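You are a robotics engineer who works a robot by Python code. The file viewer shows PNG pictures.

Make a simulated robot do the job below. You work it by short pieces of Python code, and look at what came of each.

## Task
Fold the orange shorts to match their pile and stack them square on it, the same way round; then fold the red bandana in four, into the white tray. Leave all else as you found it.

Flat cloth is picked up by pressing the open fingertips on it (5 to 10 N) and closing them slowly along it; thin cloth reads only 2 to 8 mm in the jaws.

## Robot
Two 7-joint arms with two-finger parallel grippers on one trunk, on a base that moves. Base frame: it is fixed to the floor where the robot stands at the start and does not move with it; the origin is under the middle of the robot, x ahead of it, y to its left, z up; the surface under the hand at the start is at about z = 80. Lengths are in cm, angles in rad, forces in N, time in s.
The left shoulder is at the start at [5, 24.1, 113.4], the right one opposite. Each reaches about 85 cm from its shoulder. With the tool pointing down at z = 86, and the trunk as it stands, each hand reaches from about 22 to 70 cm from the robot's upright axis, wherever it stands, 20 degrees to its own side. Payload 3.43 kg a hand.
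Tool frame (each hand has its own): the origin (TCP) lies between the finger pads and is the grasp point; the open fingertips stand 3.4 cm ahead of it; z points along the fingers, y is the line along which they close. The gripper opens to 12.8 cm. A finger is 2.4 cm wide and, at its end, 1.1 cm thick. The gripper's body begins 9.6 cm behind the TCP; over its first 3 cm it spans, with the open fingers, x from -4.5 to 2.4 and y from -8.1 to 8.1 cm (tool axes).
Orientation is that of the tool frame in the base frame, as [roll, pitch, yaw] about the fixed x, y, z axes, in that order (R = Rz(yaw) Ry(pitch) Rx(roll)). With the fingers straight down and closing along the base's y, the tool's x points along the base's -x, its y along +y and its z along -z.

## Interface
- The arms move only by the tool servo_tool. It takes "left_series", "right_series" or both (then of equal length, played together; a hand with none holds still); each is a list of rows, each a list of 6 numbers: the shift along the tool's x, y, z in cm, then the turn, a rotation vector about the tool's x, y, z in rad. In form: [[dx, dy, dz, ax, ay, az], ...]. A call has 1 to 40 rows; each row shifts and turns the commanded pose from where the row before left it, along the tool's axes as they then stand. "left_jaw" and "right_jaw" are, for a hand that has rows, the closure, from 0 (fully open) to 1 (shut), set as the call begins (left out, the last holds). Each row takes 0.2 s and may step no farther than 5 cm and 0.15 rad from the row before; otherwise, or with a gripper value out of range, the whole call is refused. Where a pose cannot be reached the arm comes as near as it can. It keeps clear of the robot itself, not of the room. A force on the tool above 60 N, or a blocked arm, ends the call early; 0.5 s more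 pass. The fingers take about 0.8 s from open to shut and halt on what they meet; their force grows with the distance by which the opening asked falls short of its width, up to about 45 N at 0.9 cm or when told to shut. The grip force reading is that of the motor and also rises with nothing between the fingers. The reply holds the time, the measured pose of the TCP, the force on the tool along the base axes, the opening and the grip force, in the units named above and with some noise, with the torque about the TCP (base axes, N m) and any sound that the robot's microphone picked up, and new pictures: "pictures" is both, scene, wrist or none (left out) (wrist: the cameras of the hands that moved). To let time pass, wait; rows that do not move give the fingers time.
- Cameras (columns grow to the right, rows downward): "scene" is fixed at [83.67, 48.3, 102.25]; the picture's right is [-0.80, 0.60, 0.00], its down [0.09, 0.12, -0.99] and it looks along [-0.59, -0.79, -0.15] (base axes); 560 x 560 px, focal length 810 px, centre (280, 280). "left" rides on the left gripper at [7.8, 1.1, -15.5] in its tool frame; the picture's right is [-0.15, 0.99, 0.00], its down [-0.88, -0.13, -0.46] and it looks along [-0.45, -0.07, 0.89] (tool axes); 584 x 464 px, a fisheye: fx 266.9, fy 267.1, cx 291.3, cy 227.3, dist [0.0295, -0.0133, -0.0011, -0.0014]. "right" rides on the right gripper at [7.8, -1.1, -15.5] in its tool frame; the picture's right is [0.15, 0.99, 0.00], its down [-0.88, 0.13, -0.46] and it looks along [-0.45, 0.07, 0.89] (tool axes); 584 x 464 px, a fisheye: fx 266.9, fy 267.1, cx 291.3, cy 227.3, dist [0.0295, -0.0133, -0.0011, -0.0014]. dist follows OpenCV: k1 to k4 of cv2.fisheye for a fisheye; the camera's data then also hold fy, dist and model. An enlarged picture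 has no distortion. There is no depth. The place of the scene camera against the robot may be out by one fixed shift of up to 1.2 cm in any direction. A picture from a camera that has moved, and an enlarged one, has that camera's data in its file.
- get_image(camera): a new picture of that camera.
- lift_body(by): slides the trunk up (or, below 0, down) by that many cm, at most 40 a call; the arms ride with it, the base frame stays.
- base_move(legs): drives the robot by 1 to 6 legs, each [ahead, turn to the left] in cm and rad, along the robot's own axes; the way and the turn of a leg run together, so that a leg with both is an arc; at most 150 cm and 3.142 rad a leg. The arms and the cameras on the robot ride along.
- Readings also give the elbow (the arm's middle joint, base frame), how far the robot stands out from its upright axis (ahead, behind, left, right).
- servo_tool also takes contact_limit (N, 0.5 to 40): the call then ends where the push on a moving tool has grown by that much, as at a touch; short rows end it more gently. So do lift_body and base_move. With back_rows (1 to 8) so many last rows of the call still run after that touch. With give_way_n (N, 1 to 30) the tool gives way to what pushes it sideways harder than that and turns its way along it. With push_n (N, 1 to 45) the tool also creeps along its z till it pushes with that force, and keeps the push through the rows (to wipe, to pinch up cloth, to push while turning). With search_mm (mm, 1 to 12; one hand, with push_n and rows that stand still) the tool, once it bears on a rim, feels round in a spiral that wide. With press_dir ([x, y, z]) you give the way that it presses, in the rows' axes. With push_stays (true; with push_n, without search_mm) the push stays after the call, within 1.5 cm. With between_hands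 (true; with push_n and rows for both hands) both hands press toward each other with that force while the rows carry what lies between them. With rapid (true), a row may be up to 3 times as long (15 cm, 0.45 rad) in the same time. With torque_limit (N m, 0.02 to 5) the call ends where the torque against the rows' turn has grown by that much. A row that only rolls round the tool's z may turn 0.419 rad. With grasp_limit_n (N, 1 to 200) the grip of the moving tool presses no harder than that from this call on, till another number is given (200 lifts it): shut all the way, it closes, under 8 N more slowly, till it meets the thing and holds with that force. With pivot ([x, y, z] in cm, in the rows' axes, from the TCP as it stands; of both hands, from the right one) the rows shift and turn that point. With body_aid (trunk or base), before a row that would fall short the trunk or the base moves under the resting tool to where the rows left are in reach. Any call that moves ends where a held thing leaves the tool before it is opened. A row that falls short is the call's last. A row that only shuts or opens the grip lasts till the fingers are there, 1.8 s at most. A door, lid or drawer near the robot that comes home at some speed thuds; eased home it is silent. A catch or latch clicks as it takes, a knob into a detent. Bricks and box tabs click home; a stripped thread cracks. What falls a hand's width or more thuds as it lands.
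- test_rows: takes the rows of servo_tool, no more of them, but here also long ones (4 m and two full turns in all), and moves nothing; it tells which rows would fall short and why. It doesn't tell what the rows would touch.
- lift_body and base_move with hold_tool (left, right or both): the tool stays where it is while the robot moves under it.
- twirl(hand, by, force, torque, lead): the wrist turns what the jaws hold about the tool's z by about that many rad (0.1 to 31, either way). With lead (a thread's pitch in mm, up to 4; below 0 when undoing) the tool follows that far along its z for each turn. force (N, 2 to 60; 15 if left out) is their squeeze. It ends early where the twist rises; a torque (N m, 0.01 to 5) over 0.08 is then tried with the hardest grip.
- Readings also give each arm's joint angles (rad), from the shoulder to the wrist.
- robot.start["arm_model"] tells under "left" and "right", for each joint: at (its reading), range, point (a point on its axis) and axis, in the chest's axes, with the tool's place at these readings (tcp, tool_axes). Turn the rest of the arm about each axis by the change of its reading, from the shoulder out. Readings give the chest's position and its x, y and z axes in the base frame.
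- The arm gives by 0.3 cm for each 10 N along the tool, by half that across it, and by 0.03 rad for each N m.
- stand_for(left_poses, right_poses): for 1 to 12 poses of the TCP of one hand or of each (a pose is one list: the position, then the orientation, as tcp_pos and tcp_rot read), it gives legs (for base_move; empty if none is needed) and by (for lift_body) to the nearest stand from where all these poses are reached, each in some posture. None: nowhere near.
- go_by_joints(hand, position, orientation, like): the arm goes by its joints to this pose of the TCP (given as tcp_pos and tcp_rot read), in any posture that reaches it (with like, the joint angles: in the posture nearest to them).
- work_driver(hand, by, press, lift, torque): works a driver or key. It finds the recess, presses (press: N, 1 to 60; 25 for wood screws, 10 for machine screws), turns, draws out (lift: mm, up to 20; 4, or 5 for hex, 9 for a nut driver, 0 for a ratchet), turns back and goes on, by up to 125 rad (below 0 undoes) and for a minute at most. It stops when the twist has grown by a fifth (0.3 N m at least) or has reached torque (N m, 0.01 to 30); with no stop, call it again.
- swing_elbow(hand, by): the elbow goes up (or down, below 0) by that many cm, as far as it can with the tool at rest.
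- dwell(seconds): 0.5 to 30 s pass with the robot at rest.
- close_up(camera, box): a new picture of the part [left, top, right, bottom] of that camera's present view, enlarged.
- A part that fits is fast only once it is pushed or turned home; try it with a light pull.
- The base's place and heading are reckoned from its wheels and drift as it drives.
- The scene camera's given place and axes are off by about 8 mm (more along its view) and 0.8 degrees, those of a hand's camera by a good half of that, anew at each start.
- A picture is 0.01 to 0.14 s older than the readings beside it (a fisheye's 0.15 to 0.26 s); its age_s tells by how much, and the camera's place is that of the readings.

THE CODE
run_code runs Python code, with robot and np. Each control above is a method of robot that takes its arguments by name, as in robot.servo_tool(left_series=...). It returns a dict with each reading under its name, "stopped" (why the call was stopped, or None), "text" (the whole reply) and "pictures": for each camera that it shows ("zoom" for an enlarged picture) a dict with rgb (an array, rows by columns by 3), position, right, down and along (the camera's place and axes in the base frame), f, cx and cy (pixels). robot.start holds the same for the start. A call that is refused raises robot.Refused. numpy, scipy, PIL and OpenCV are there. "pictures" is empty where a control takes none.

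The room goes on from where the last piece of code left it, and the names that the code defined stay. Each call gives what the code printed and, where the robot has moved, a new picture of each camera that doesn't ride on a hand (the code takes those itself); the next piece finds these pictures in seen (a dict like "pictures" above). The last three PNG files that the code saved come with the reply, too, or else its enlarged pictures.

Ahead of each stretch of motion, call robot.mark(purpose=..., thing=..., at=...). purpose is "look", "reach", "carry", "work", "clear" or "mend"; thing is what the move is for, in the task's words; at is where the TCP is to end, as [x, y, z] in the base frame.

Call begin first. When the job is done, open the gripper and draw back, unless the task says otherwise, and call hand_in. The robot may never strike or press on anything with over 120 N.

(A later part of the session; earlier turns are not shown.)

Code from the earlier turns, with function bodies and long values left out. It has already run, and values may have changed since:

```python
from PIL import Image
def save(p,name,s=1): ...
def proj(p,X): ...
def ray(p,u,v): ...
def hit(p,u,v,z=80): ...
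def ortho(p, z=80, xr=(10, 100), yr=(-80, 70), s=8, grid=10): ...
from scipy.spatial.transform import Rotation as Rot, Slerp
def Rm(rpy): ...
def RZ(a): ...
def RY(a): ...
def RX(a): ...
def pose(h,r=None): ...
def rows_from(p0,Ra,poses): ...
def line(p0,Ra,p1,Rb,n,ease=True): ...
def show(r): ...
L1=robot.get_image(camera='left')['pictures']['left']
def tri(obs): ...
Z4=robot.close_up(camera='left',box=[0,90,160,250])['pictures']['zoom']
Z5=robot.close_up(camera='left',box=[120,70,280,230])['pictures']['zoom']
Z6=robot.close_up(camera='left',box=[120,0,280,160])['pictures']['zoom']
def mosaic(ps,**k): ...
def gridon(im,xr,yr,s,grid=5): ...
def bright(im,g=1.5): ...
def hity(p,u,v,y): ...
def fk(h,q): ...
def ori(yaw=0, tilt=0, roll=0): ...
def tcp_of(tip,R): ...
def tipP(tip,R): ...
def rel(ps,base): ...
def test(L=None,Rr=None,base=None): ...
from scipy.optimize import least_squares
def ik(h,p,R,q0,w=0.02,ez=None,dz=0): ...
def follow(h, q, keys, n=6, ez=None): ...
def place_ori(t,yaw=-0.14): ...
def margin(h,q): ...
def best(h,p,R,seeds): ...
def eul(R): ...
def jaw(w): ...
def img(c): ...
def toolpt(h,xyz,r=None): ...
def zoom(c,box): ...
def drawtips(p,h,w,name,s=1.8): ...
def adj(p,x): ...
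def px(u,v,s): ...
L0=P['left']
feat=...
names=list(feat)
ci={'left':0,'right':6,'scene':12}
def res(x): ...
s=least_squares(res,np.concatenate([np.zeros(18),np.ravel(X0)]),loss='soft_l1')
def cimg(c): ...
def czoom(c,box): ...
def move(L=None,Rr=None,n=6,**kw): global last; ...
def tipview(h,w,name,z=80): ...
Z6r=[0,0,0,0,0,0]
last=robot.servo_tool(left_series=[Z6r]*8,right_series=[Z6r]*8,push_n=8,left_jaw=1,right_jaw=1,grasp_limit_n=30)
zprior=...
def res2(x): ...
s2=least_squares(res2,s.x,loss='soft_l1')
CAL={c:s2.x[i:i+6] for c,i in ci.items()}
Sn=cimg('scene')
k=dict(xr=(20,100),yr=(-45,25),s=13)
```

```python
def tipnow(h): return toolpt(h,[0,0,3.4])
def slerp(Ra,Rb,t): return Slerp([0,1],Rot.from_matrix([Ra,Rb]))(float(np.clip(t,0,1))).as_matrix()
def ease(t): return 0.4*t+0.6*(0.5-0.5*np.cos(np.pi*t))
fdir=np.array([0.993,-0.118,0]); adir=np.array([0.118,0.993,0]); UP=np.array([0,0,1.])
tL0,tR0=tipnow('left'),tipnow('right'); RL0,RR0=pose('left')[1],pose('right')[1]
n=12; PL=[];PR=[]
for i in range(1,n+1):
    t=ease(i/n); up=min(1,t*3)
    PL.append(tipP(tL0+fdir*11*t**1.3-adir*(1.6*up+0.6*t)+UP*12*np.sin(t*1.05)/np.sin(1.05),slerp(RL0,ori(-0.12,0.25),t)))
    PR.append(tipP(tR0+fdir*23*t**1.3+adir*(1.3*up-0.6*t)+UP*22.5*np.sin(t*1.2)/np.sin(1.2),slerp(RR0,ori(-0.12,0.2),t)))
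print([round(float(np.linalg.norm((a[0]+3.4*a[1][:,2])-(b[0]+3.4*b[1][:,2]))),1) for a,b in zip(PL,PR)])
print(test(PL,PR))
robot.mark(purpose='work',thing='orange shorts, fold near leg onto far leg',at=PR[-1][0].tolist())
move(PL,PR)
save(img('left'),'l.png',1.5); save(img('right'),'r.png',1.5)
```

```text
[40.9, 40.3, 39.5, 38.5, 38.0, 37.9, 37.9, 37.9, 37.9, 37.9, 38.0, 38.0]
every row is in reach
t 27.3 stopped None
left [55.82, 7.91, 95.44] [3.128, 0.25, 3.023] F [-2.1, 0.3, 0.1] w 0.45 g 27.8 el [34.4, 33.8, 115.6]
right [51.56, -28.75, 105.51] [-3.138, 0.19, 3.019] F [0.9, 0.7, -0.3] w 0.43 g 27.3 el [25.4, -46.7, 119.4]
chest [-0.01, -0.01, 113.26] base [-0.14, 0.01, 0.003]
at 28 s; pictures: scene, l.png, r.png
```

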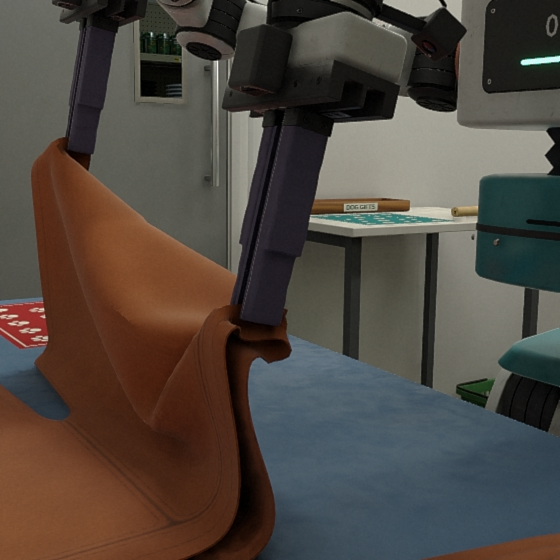

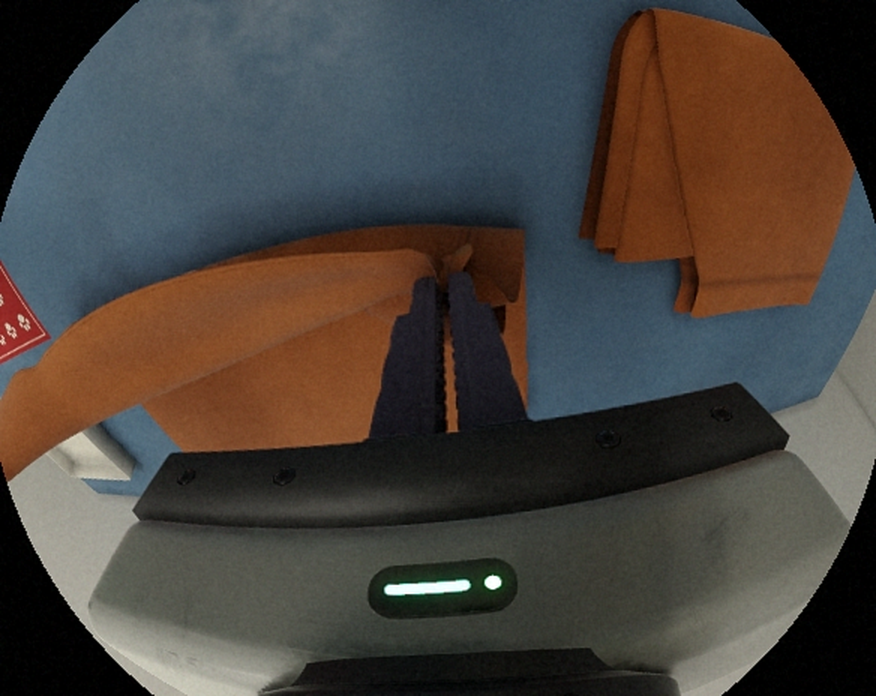

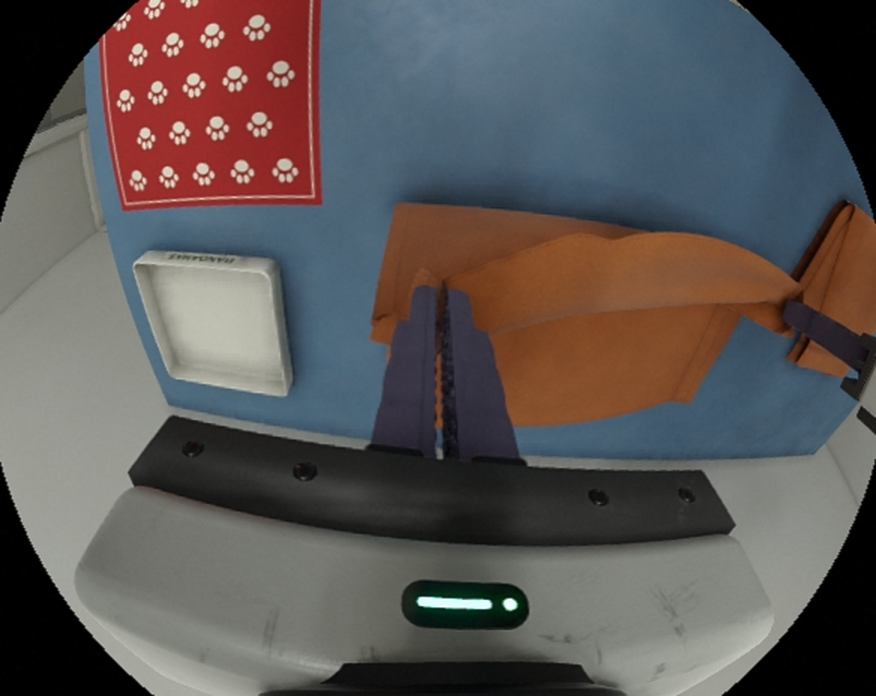

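```python
L3=cimg('left');R3=cimg('right')
ZP3=czoom('left',[385,0,584,215]); ZT3=czoom('right',[80,150,210,280]); ZB3=czoom('right',[60,0,220,160])
save(ZP3,'z1.png',1.8); save(ZT3,'z2.png',1.8)
robot.mark(purpose='work',thing='orange shorts, fold near leg onto far leg',at=(pose('right')[0]+[12,0,0]).tolist())
last=robot.base_move(legs=[[12,0]]); print(last['text'])
R4=cimg('right');L4=cimg('left')
k=dict(xr=(45,100),yr=(-45,25),s=13)
a=gridon(bright(mosaic([L4],z=80.4,**k)),**k);b=gridon(bright(mosaic([R4],z=80.4,**k),1.1),**k)
im=Image.new('RGB',(a.width,a.height*2));im.paste(a,(0,0));im.paste(b,(0,a.height));im.save('m1.png')
```

```text
time: 31.1
left_tcp_pos: [67.71, 7.98, 95.41]
left_tcp_rot: [3.129, 0.248, 3.023]
left_ft_force: [-0.2, 0.3, 0.4]
left_moment: [0.09, -0.06, 0.0]
left_gripper_width: 0.45
left_grasp_force: 27.3
left_joint angles: [1.644, 0.382, -1.517, 1.466, 1.419, -1.529, 0.967]
left_elbow: [46.3, 33.9, 115.5]
right_tcp_pos: [63.51, -28.73, 105.51]
right_tcp_rot: [-3.138, 0.189, 3.021]
right_ft_force: [0.6, -0.5, 1.2]
right_moment: [0.34, 0.28, -0.14]
right_gripper_width: 0.43
right_grasp_force: 27.9
right_joint angles: [1.854, 0.878, -1.477, 1.613, -1.522, 1.754, -2.281]
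right_elbow: [37.4, -46.7, 119.4]
trunk travel left (down, up): [-30.4, 9.7]
robot x, y, heading: [11.78, 0.01, -0.003]
stands out: [58.0, 28.0, 40.0, 53.0]
chest position: [11.91, 0.02, 113.26]
chest axes: [[1.0, 0.001, 0.0002], [-0.001, 1.0, 0.0], [-0.0002, 0.0, 1.0]]
at 31 s; pictures: scene, z1.png, z2.png, m1.png
```

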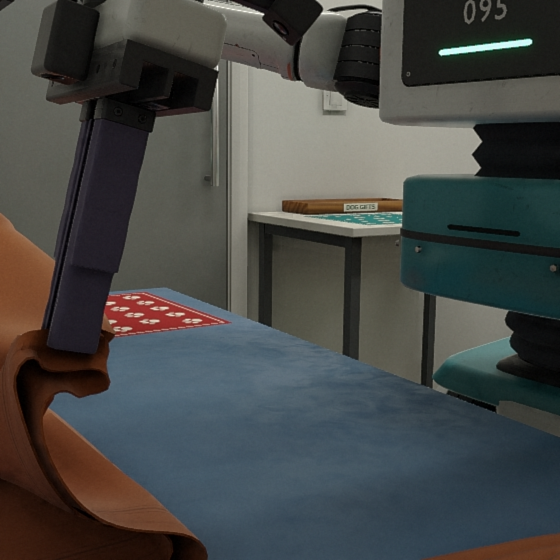

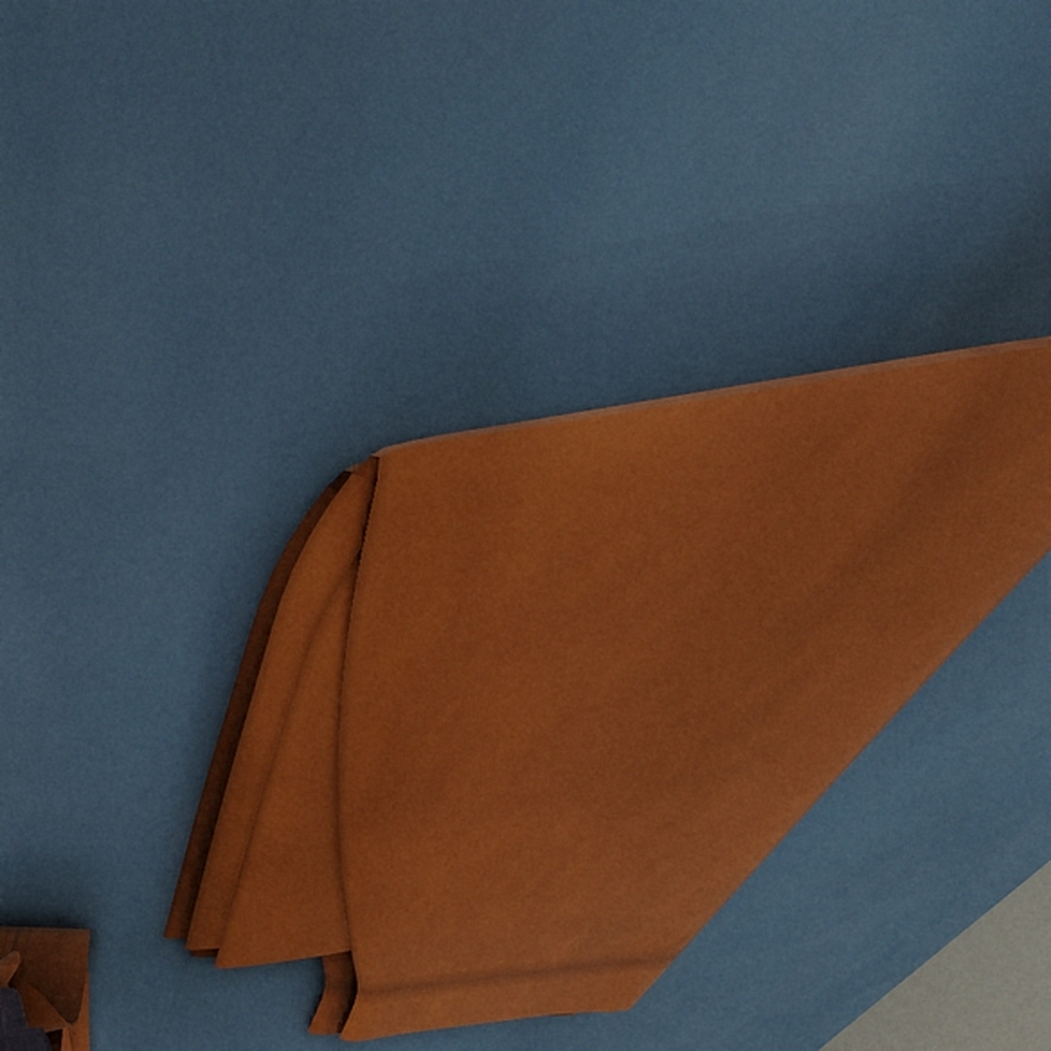

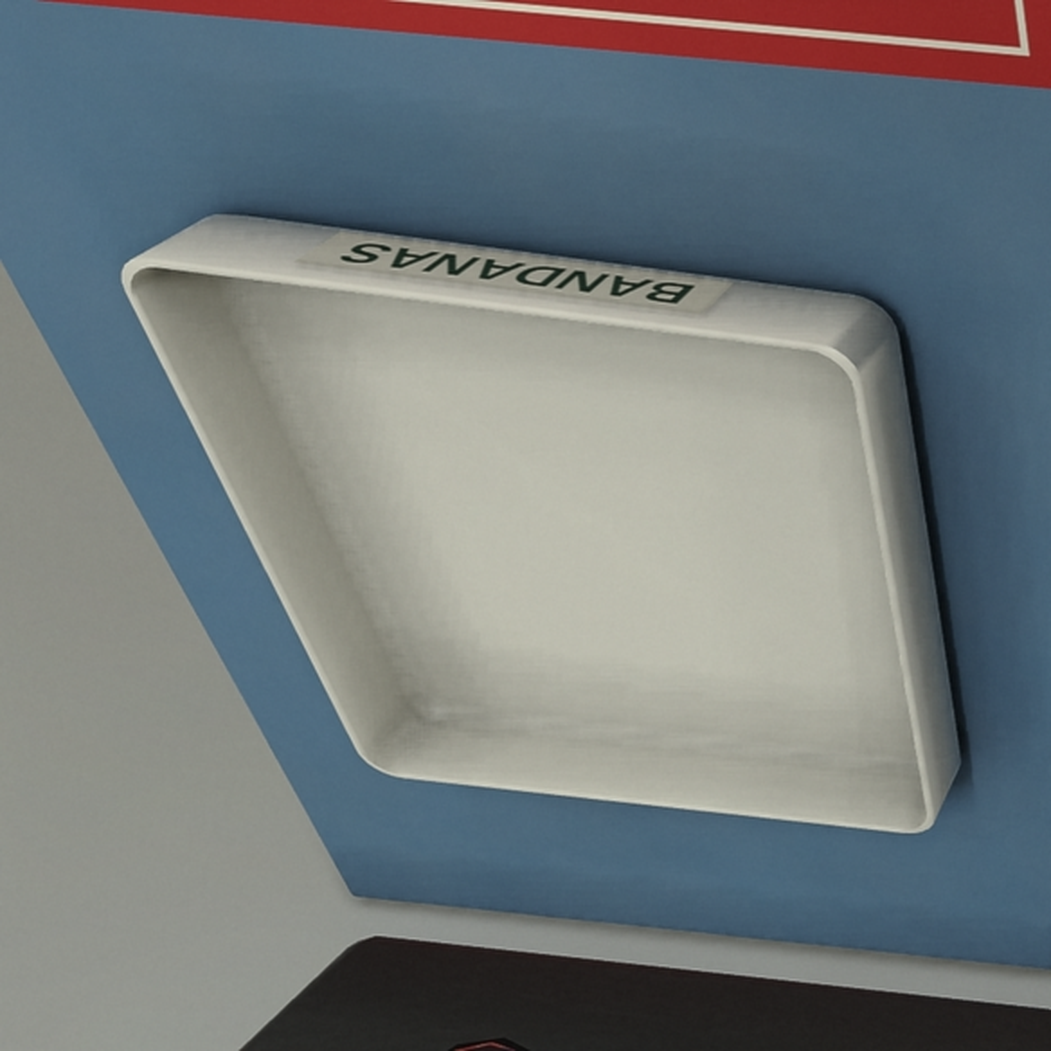

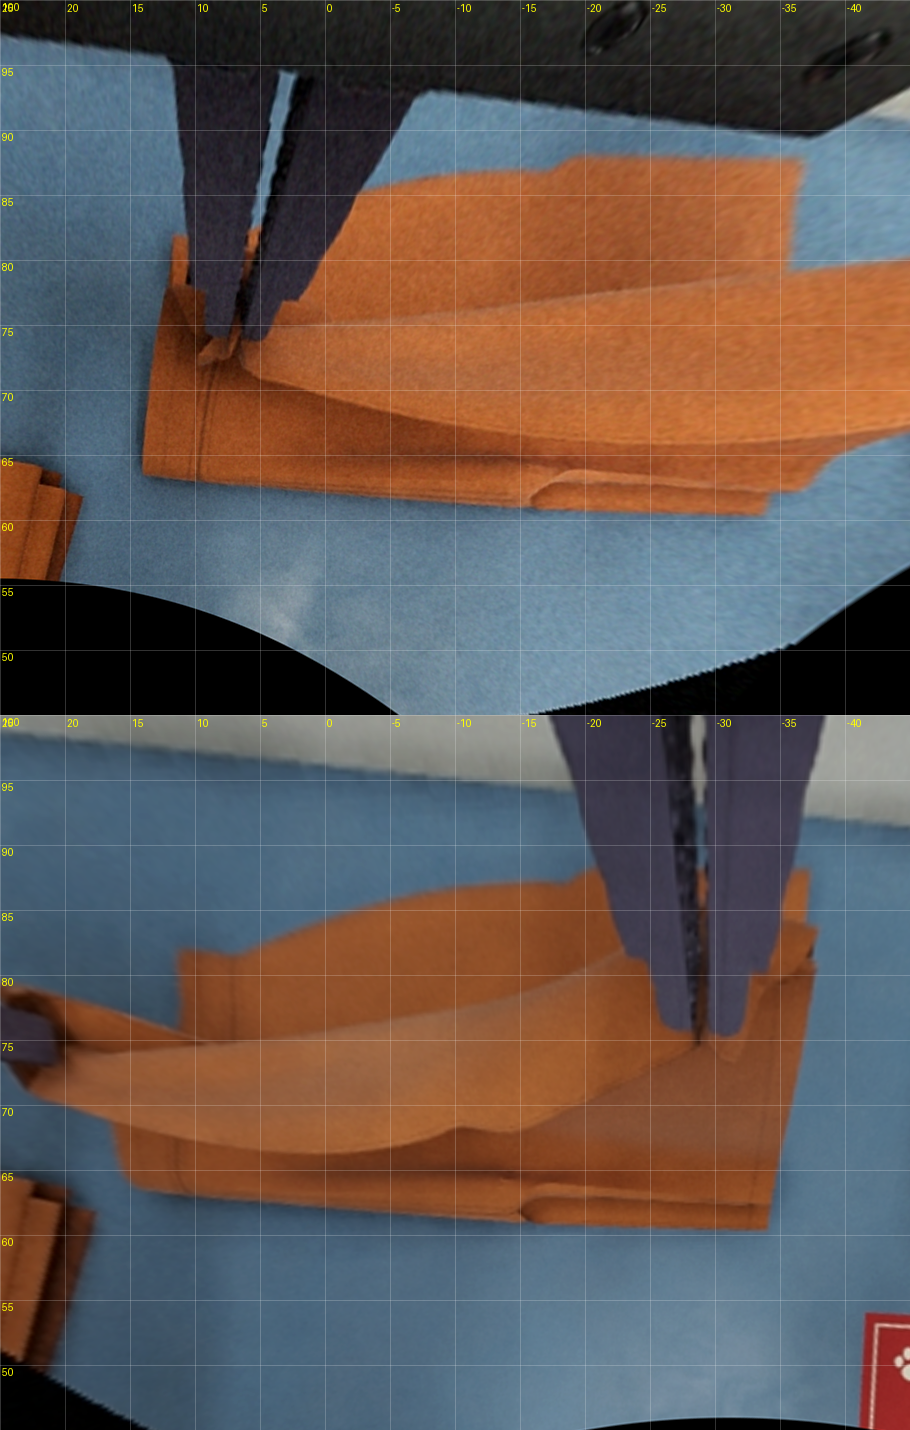

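```python
Zf=czoom('left',[130,60,330,260]); save(Zf,'z1.png',1.8)
Zg=czoom('right',[240,40,460,260]); save(Zg,'z2.png',1.8)
k=dict(xr=(55,75),yr=(-40,20),s=20)
a=gridon(bright(mosaic([L4,Zf],z=80.6,**k),2),**k);b=gridon(bright(mosaic([R4,Zg],z=80.6,**k),1.3),**k)
im=Image.new('RGB',(a.width,a.height*2));im.paste(a,(0,0));im.paste(b,(0,a.height));im.save('m1.png')
```

```text
at 32 s; pictures: z1.png, z2.png, m1.png
```

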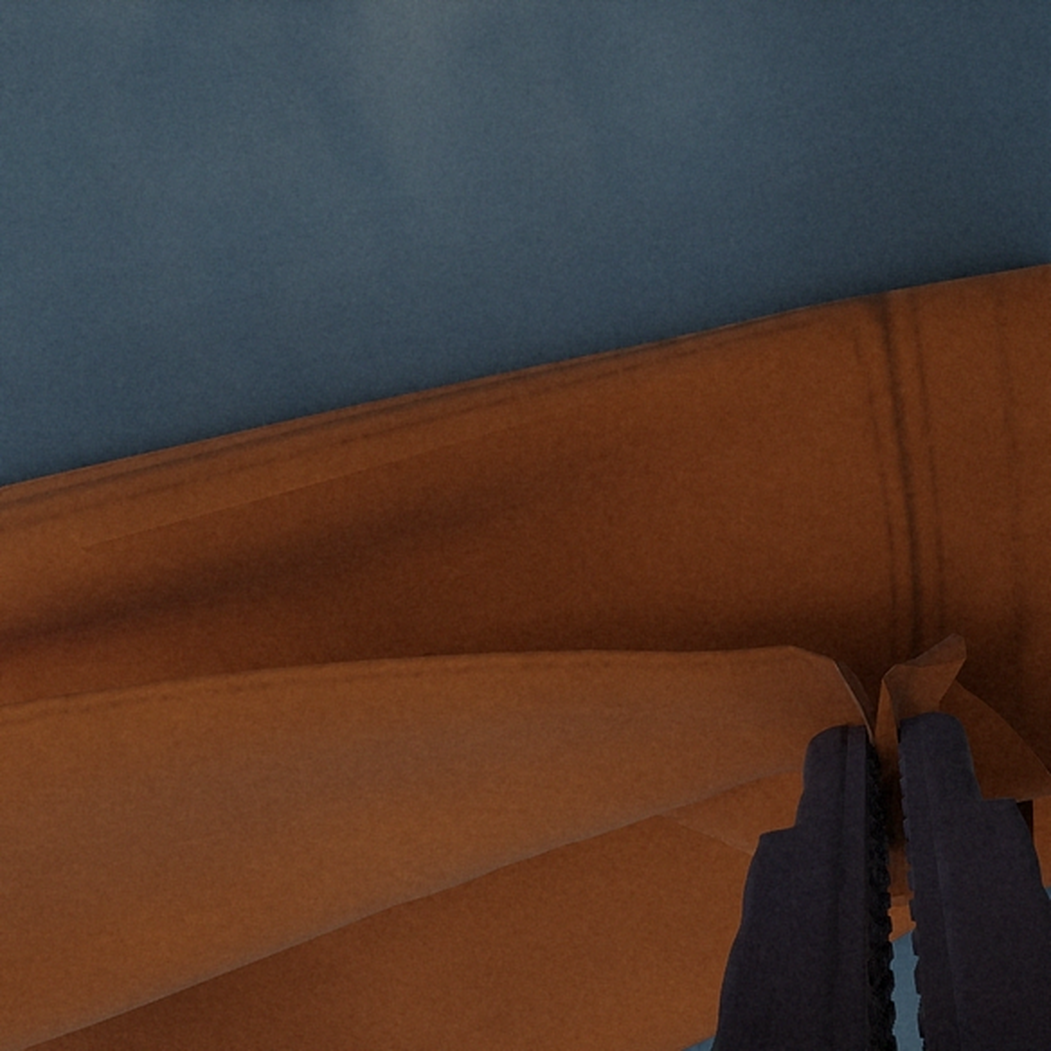

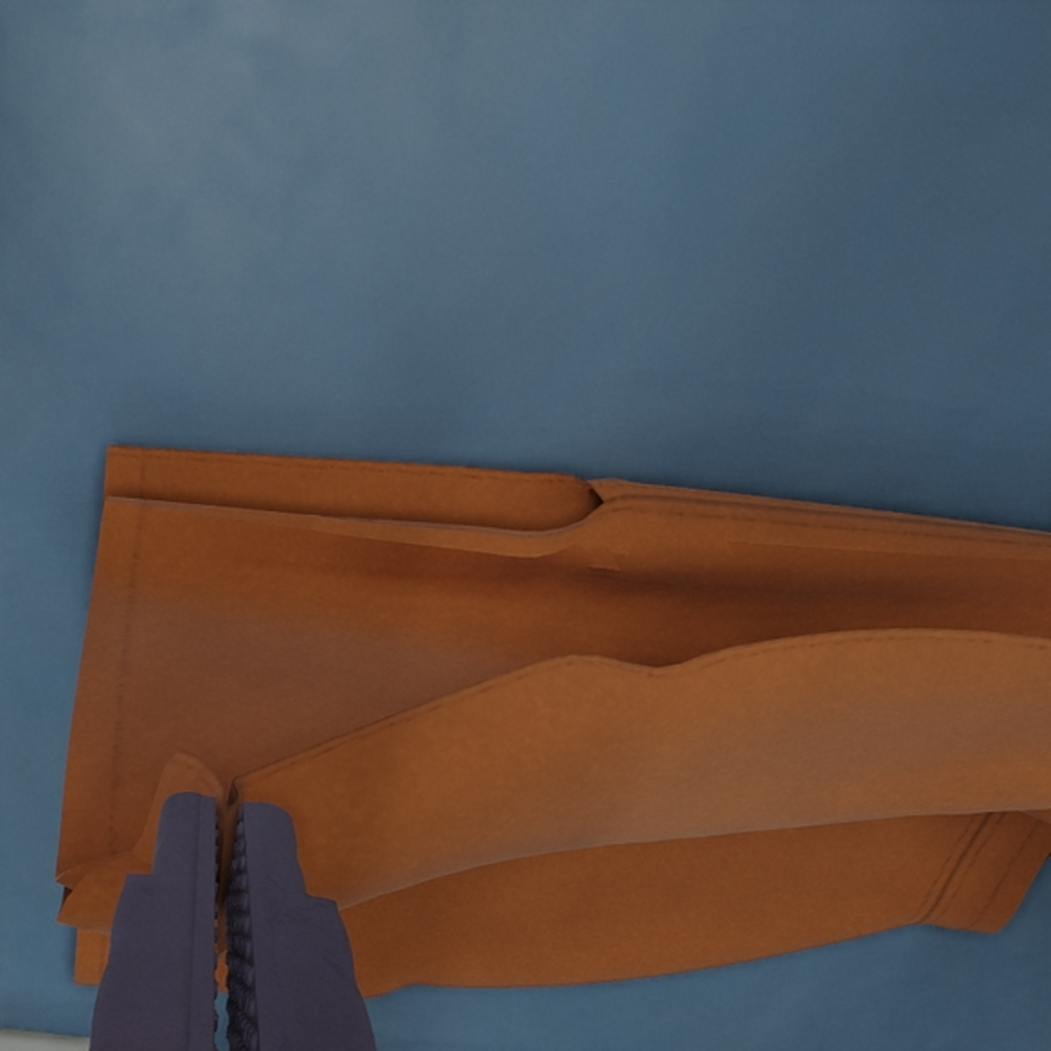

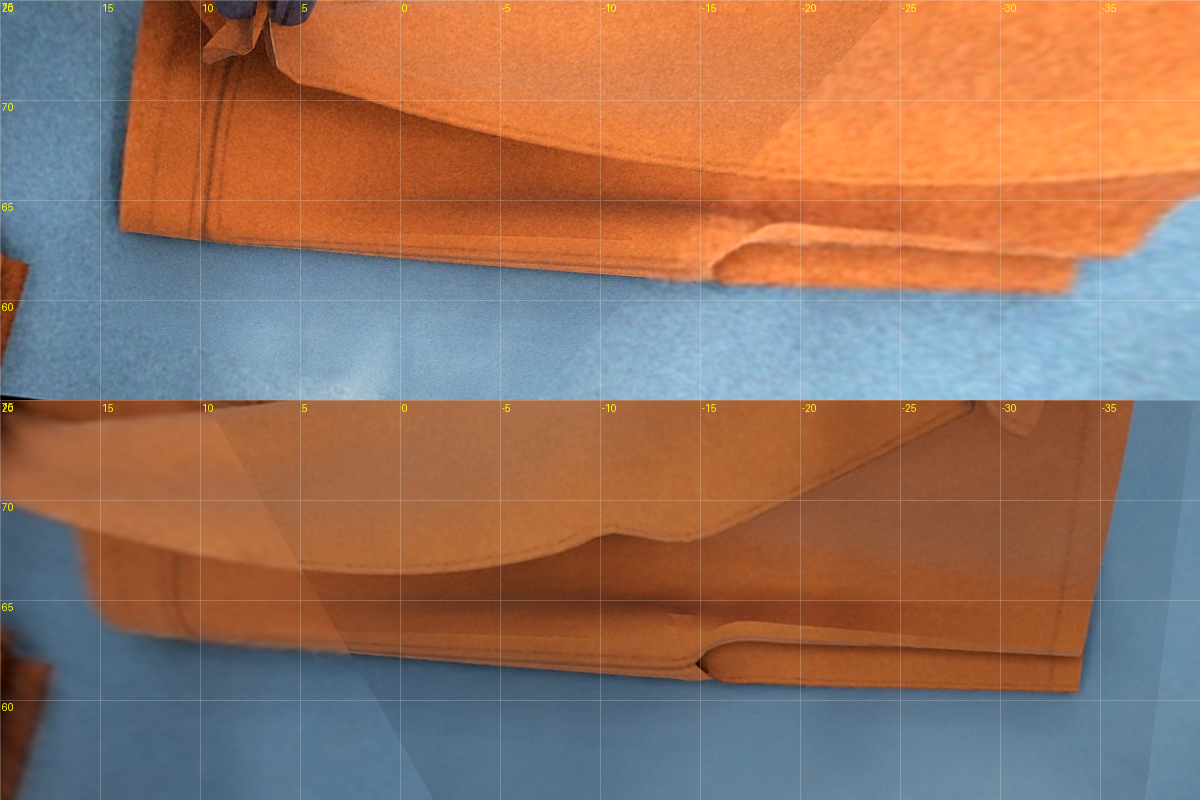

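```python
tL0,tR0=tipnow('left'),tipnow('right'); RL0,RR0=pose('left')[1],pose('right')[1]
tL1=np.array([74.3,6.7,84.8]);tR1=np.array([82.3,-30.4,85.0])
n=11; PL=[];PR=[]
for i in range(1,n+1):
    t=ease(i/n)
    PL.append(tipP(tL0+(tL1-tL0)*t,slerp(RL0,ori(-0.12,0.08),t)))
    PR.append(tipP(tR0+(tR1-tR0)*t,slerp(RR0,ori(-0.12,0.40),t)))
tx=test(PL,PR); print(tx)
if tx.startswith('every'):
    robot.mark(purpose='work',thing='orange shorts, fold near leg onto far leg',at=PR[-1][0].tolist())
    move(PL,PR)
    R5=cimg('right');L5=cimg('left'); save(L5,'l.png',1.8); save(R5,'r.png',1.8)
    k=dict(xr=(50,100),yr=(-45,25),s=13)
    a=gridon(bright(mosaic([L5],z=80.6,**k)),**k);b=gridon(bright(mosaic([R5],z=80.6,**k),1.1),**k)
    im=Image.new('RGB',(a.width,a.height*2));im.paste(a,(0,0));im.paste(b,(0,a.height));im.save('m1.png')
```

```text
every row is in reach
t 34.1 stopped None
left [74.06, 6.68, 88.12] [3.14, 0.084, 3.023] F [-0.1, -0.4, 0.4] w 0.45 g 27.1 el [48.0, 24.8, 111.9]
right [81.01, -30.26, 88.11] [-3.138, 0.398, 3.019] F [1.6, -0.9, 2.2] w 0.43 g 27.6 el [43.8, -39.6, 111.6]
chest [11.97, 0.02, 113.26] base [11.82, 0.01, -0.003]
at 34 s; pictures: scene, l.png, r.png, m1.png
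```

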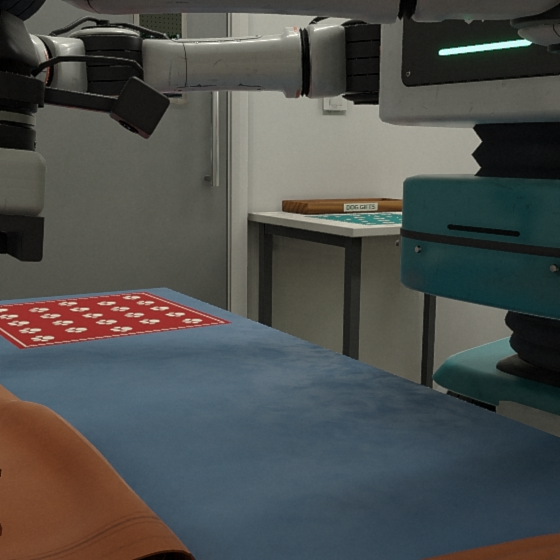

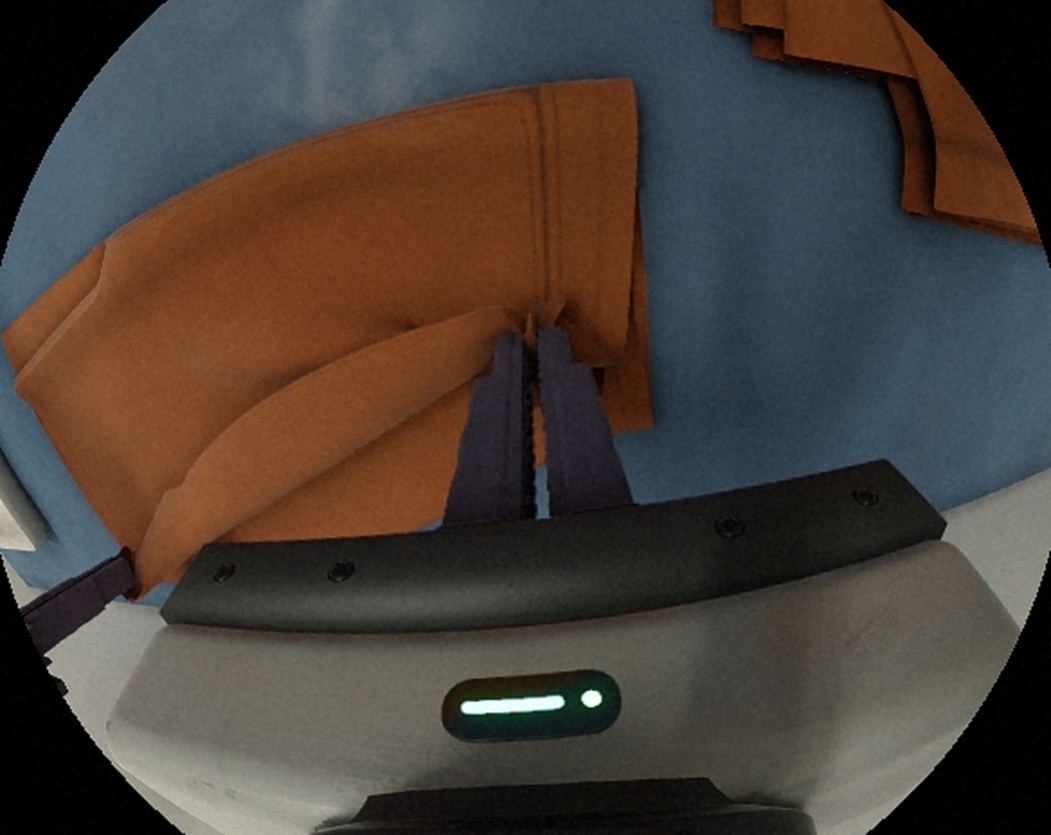

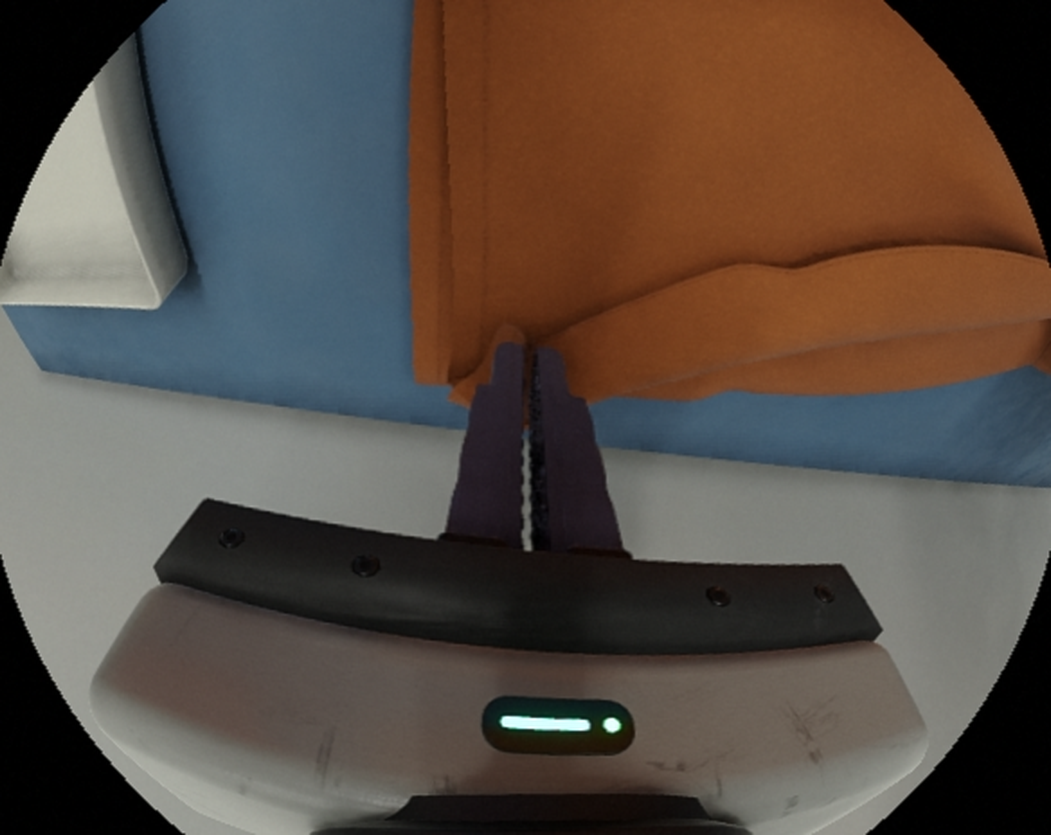

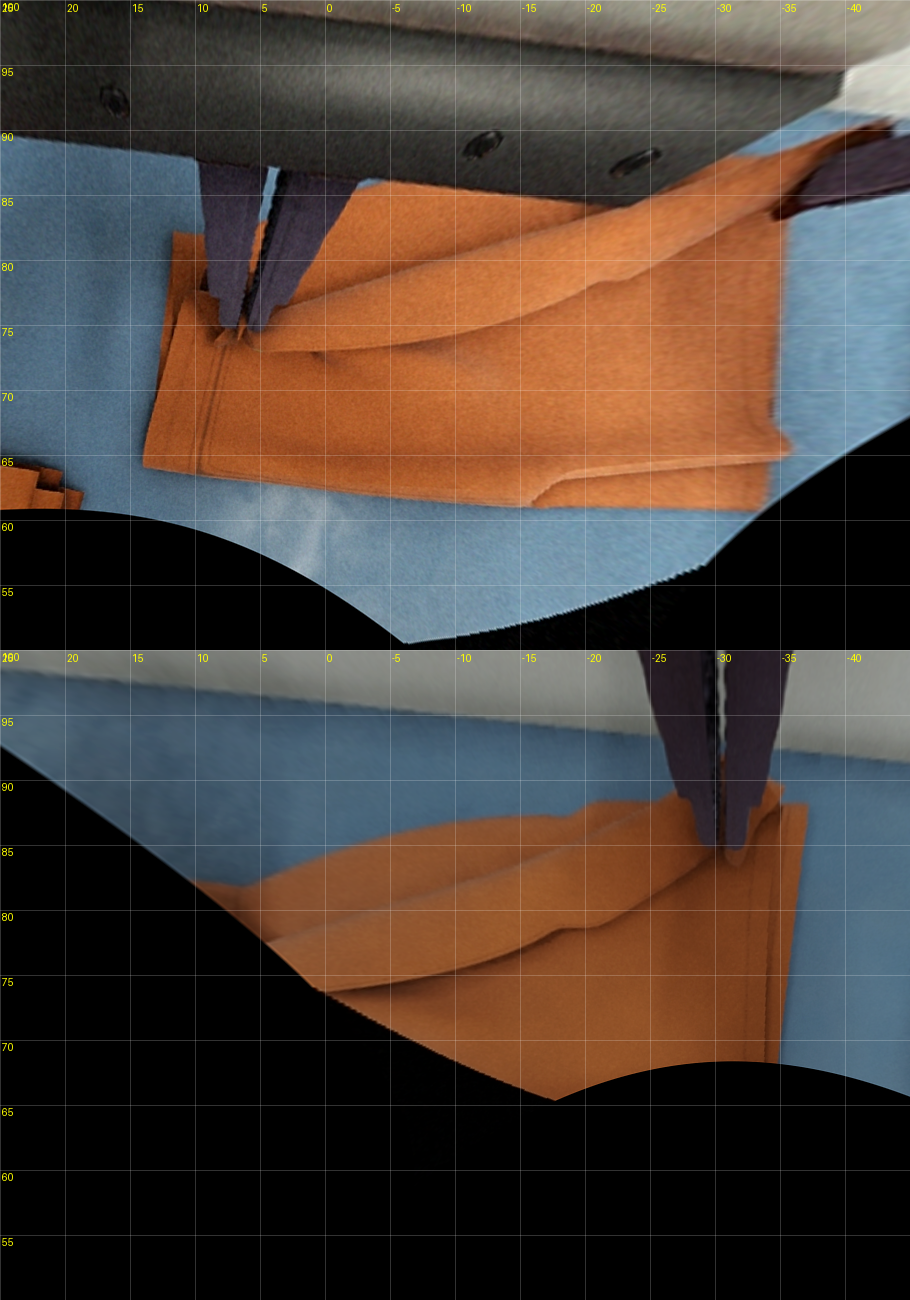

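```python
def path(h,keys,n=None):
    # keys: list of (tip,R,rows)
    out=[]; t0=tipnow(h); Ra=pose(h)[1]
    for tip,R,m in keys:
        tip=np.array(tip,float)
        for i in range(1,m+1): out.append(tipP(t0+(tip-t0)*i/m,slerp(Ra,R,i/m)))
        t0,Ra=tip,R
    return out
PL=path('left',[((74.3,6.9,84.6),ori(-0.12,0.08),3),((77.5,7.2,87),ori(-0.12,0.25),3),((78.5,7.2,93),ori(-0.12,0.35),3)])
PR=path('right',[((81.3,-31.5,84.8),ori(-0.12,0.4),3),((84.5,-32,87.5),ori(-0.12,0.5),3),((85,-32,93),ori(-0.12,0.55),3)])
tx=test(PL,PR); print(tx)
if tx.startswith('every'):
    robot.mark(purpose='clear',thing='orange shorts',at=PR[-1][0].tolist())
    move(PL,PR,left_jaw=jaw(6),right_jaw=jaw(6))
    R5=cimg('right');L5=cimg('left'); save(L5,'l.png',1.8); save(R5,'r.png',1.8)
    k=dict(xr=(50,100),yr=(-45,25),s=13)
    a=gridon(bright(mosaic([L5],z=80.8,**k)),**k);b=gridon(bright(mosaic([R5],z=80.8,**k),1.1),**k)
    im=Image.new('RGB',(a.width,a.height*2));im.paste(a,(0,0));im.paste(b,(0,a.height));im.save('m1.png')
```

```text
every row is in reach
t 36.8 stopped None
left [77.34, 7.38, 96.26] [3.14, 0.349, 3.023] F [0.6, -0.1, 1.1] w 6.01 g 0.1 el [47.6, 28.9, 115.5]
right [83.25, -31.81, 95.92] [3.138, 0.553, 3.025] F [-0.2, -1.2, -0.1] w 6.04 g 0.0 el [42.9, -41.2, 114.3]
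chest [11.97, 0.02, 113.44] base [11.82, 0.01, -0.003]
at 37 s; pictures: scene, l.png, r.png, m1.png
```

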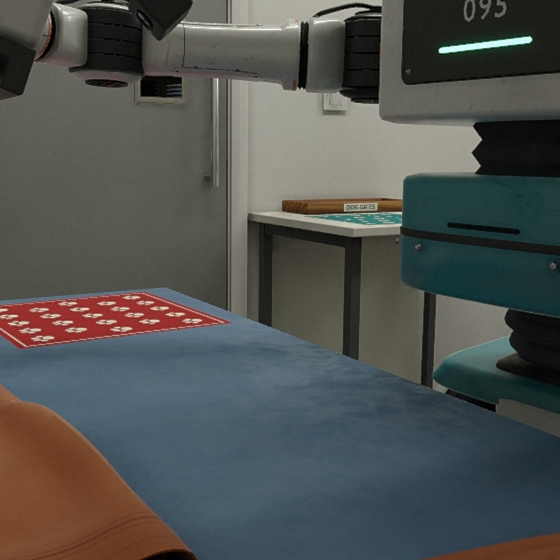

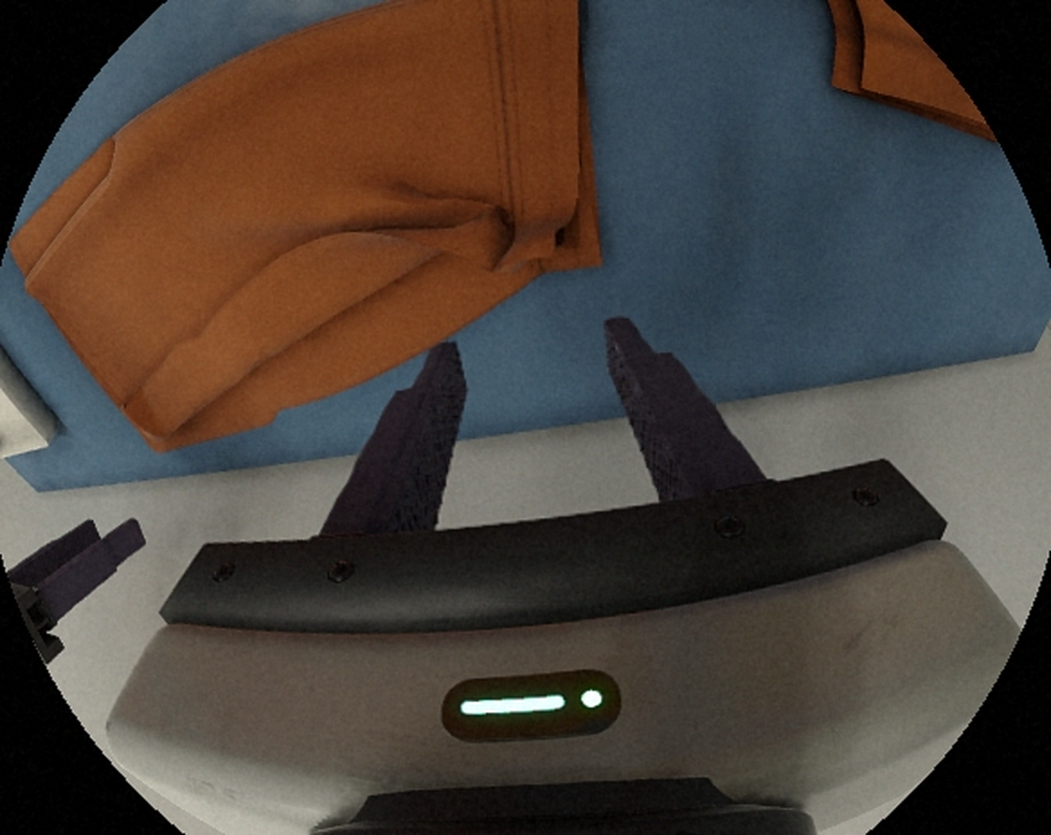

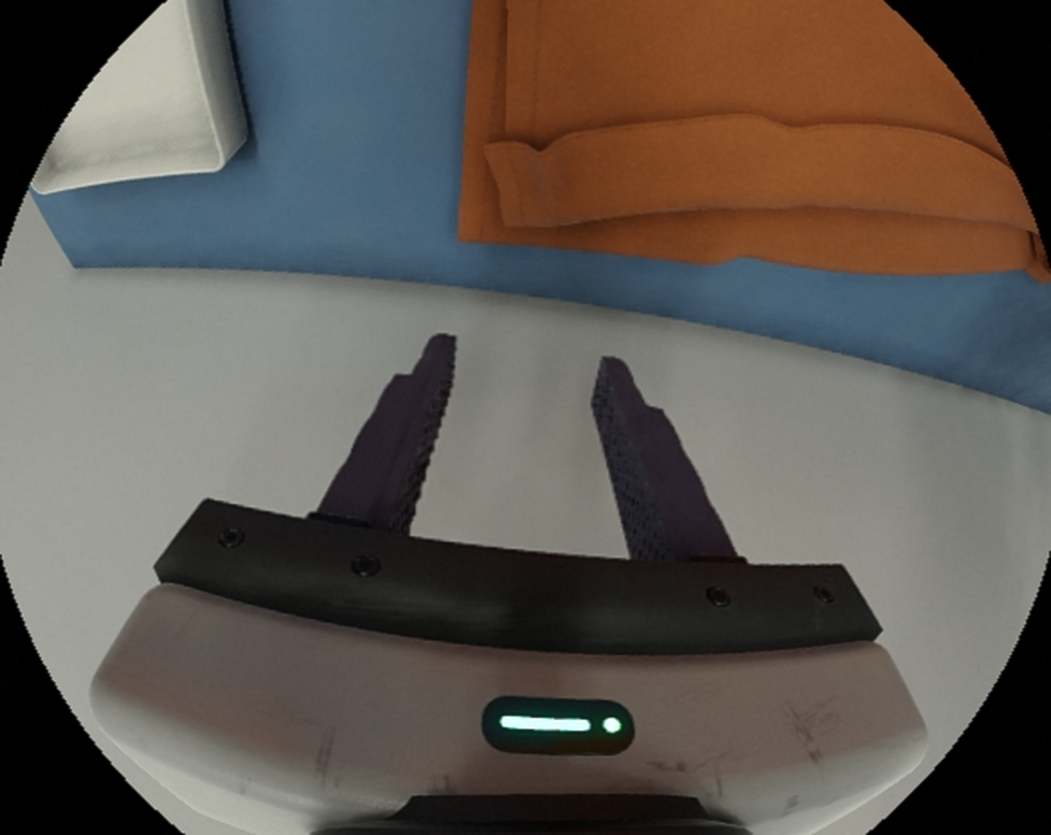

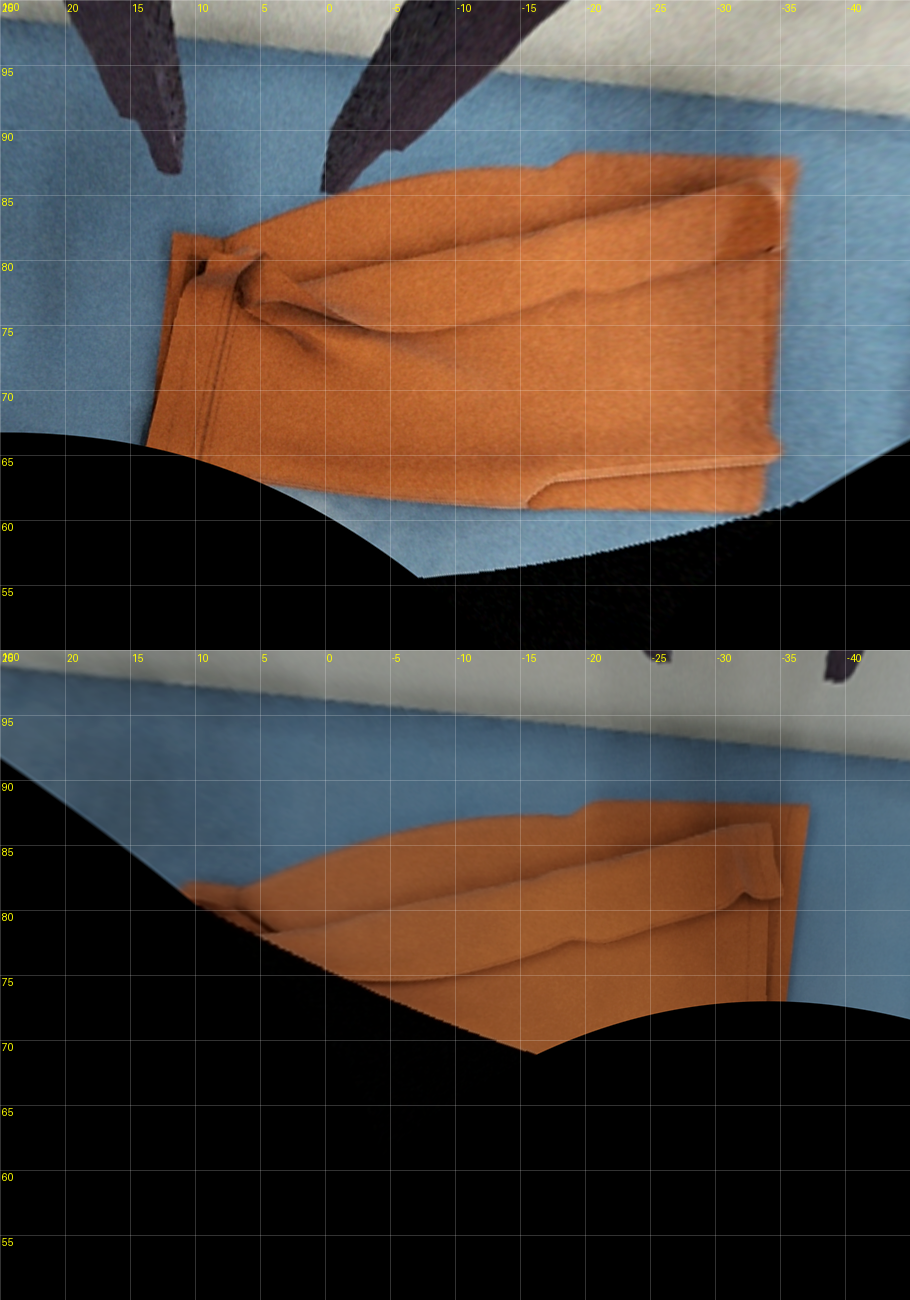

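```python
Zf=czoom('left',[190,60,340,210]); bright(Image.fromarray(Zf['rgb']).resize((1051,1051),Image.LANCZOS),1.7).save('z1.png')
Zh=czoom('left',[40,100,220,280]); bright(Image.fromarray(Zh['rgb']).resize((1051,1051),Image.LANCZOS),1.7).save('z2.png')
Zg=czoom('right',[245,0,465,220]); bright(Image.fromarray(Zg['rgb']).resize((1051,1051),Image.LANCZOS),1.3).save('z3.png')
```

```text
at 37 s; pictures: z1.png, z2.png, z3.png
```

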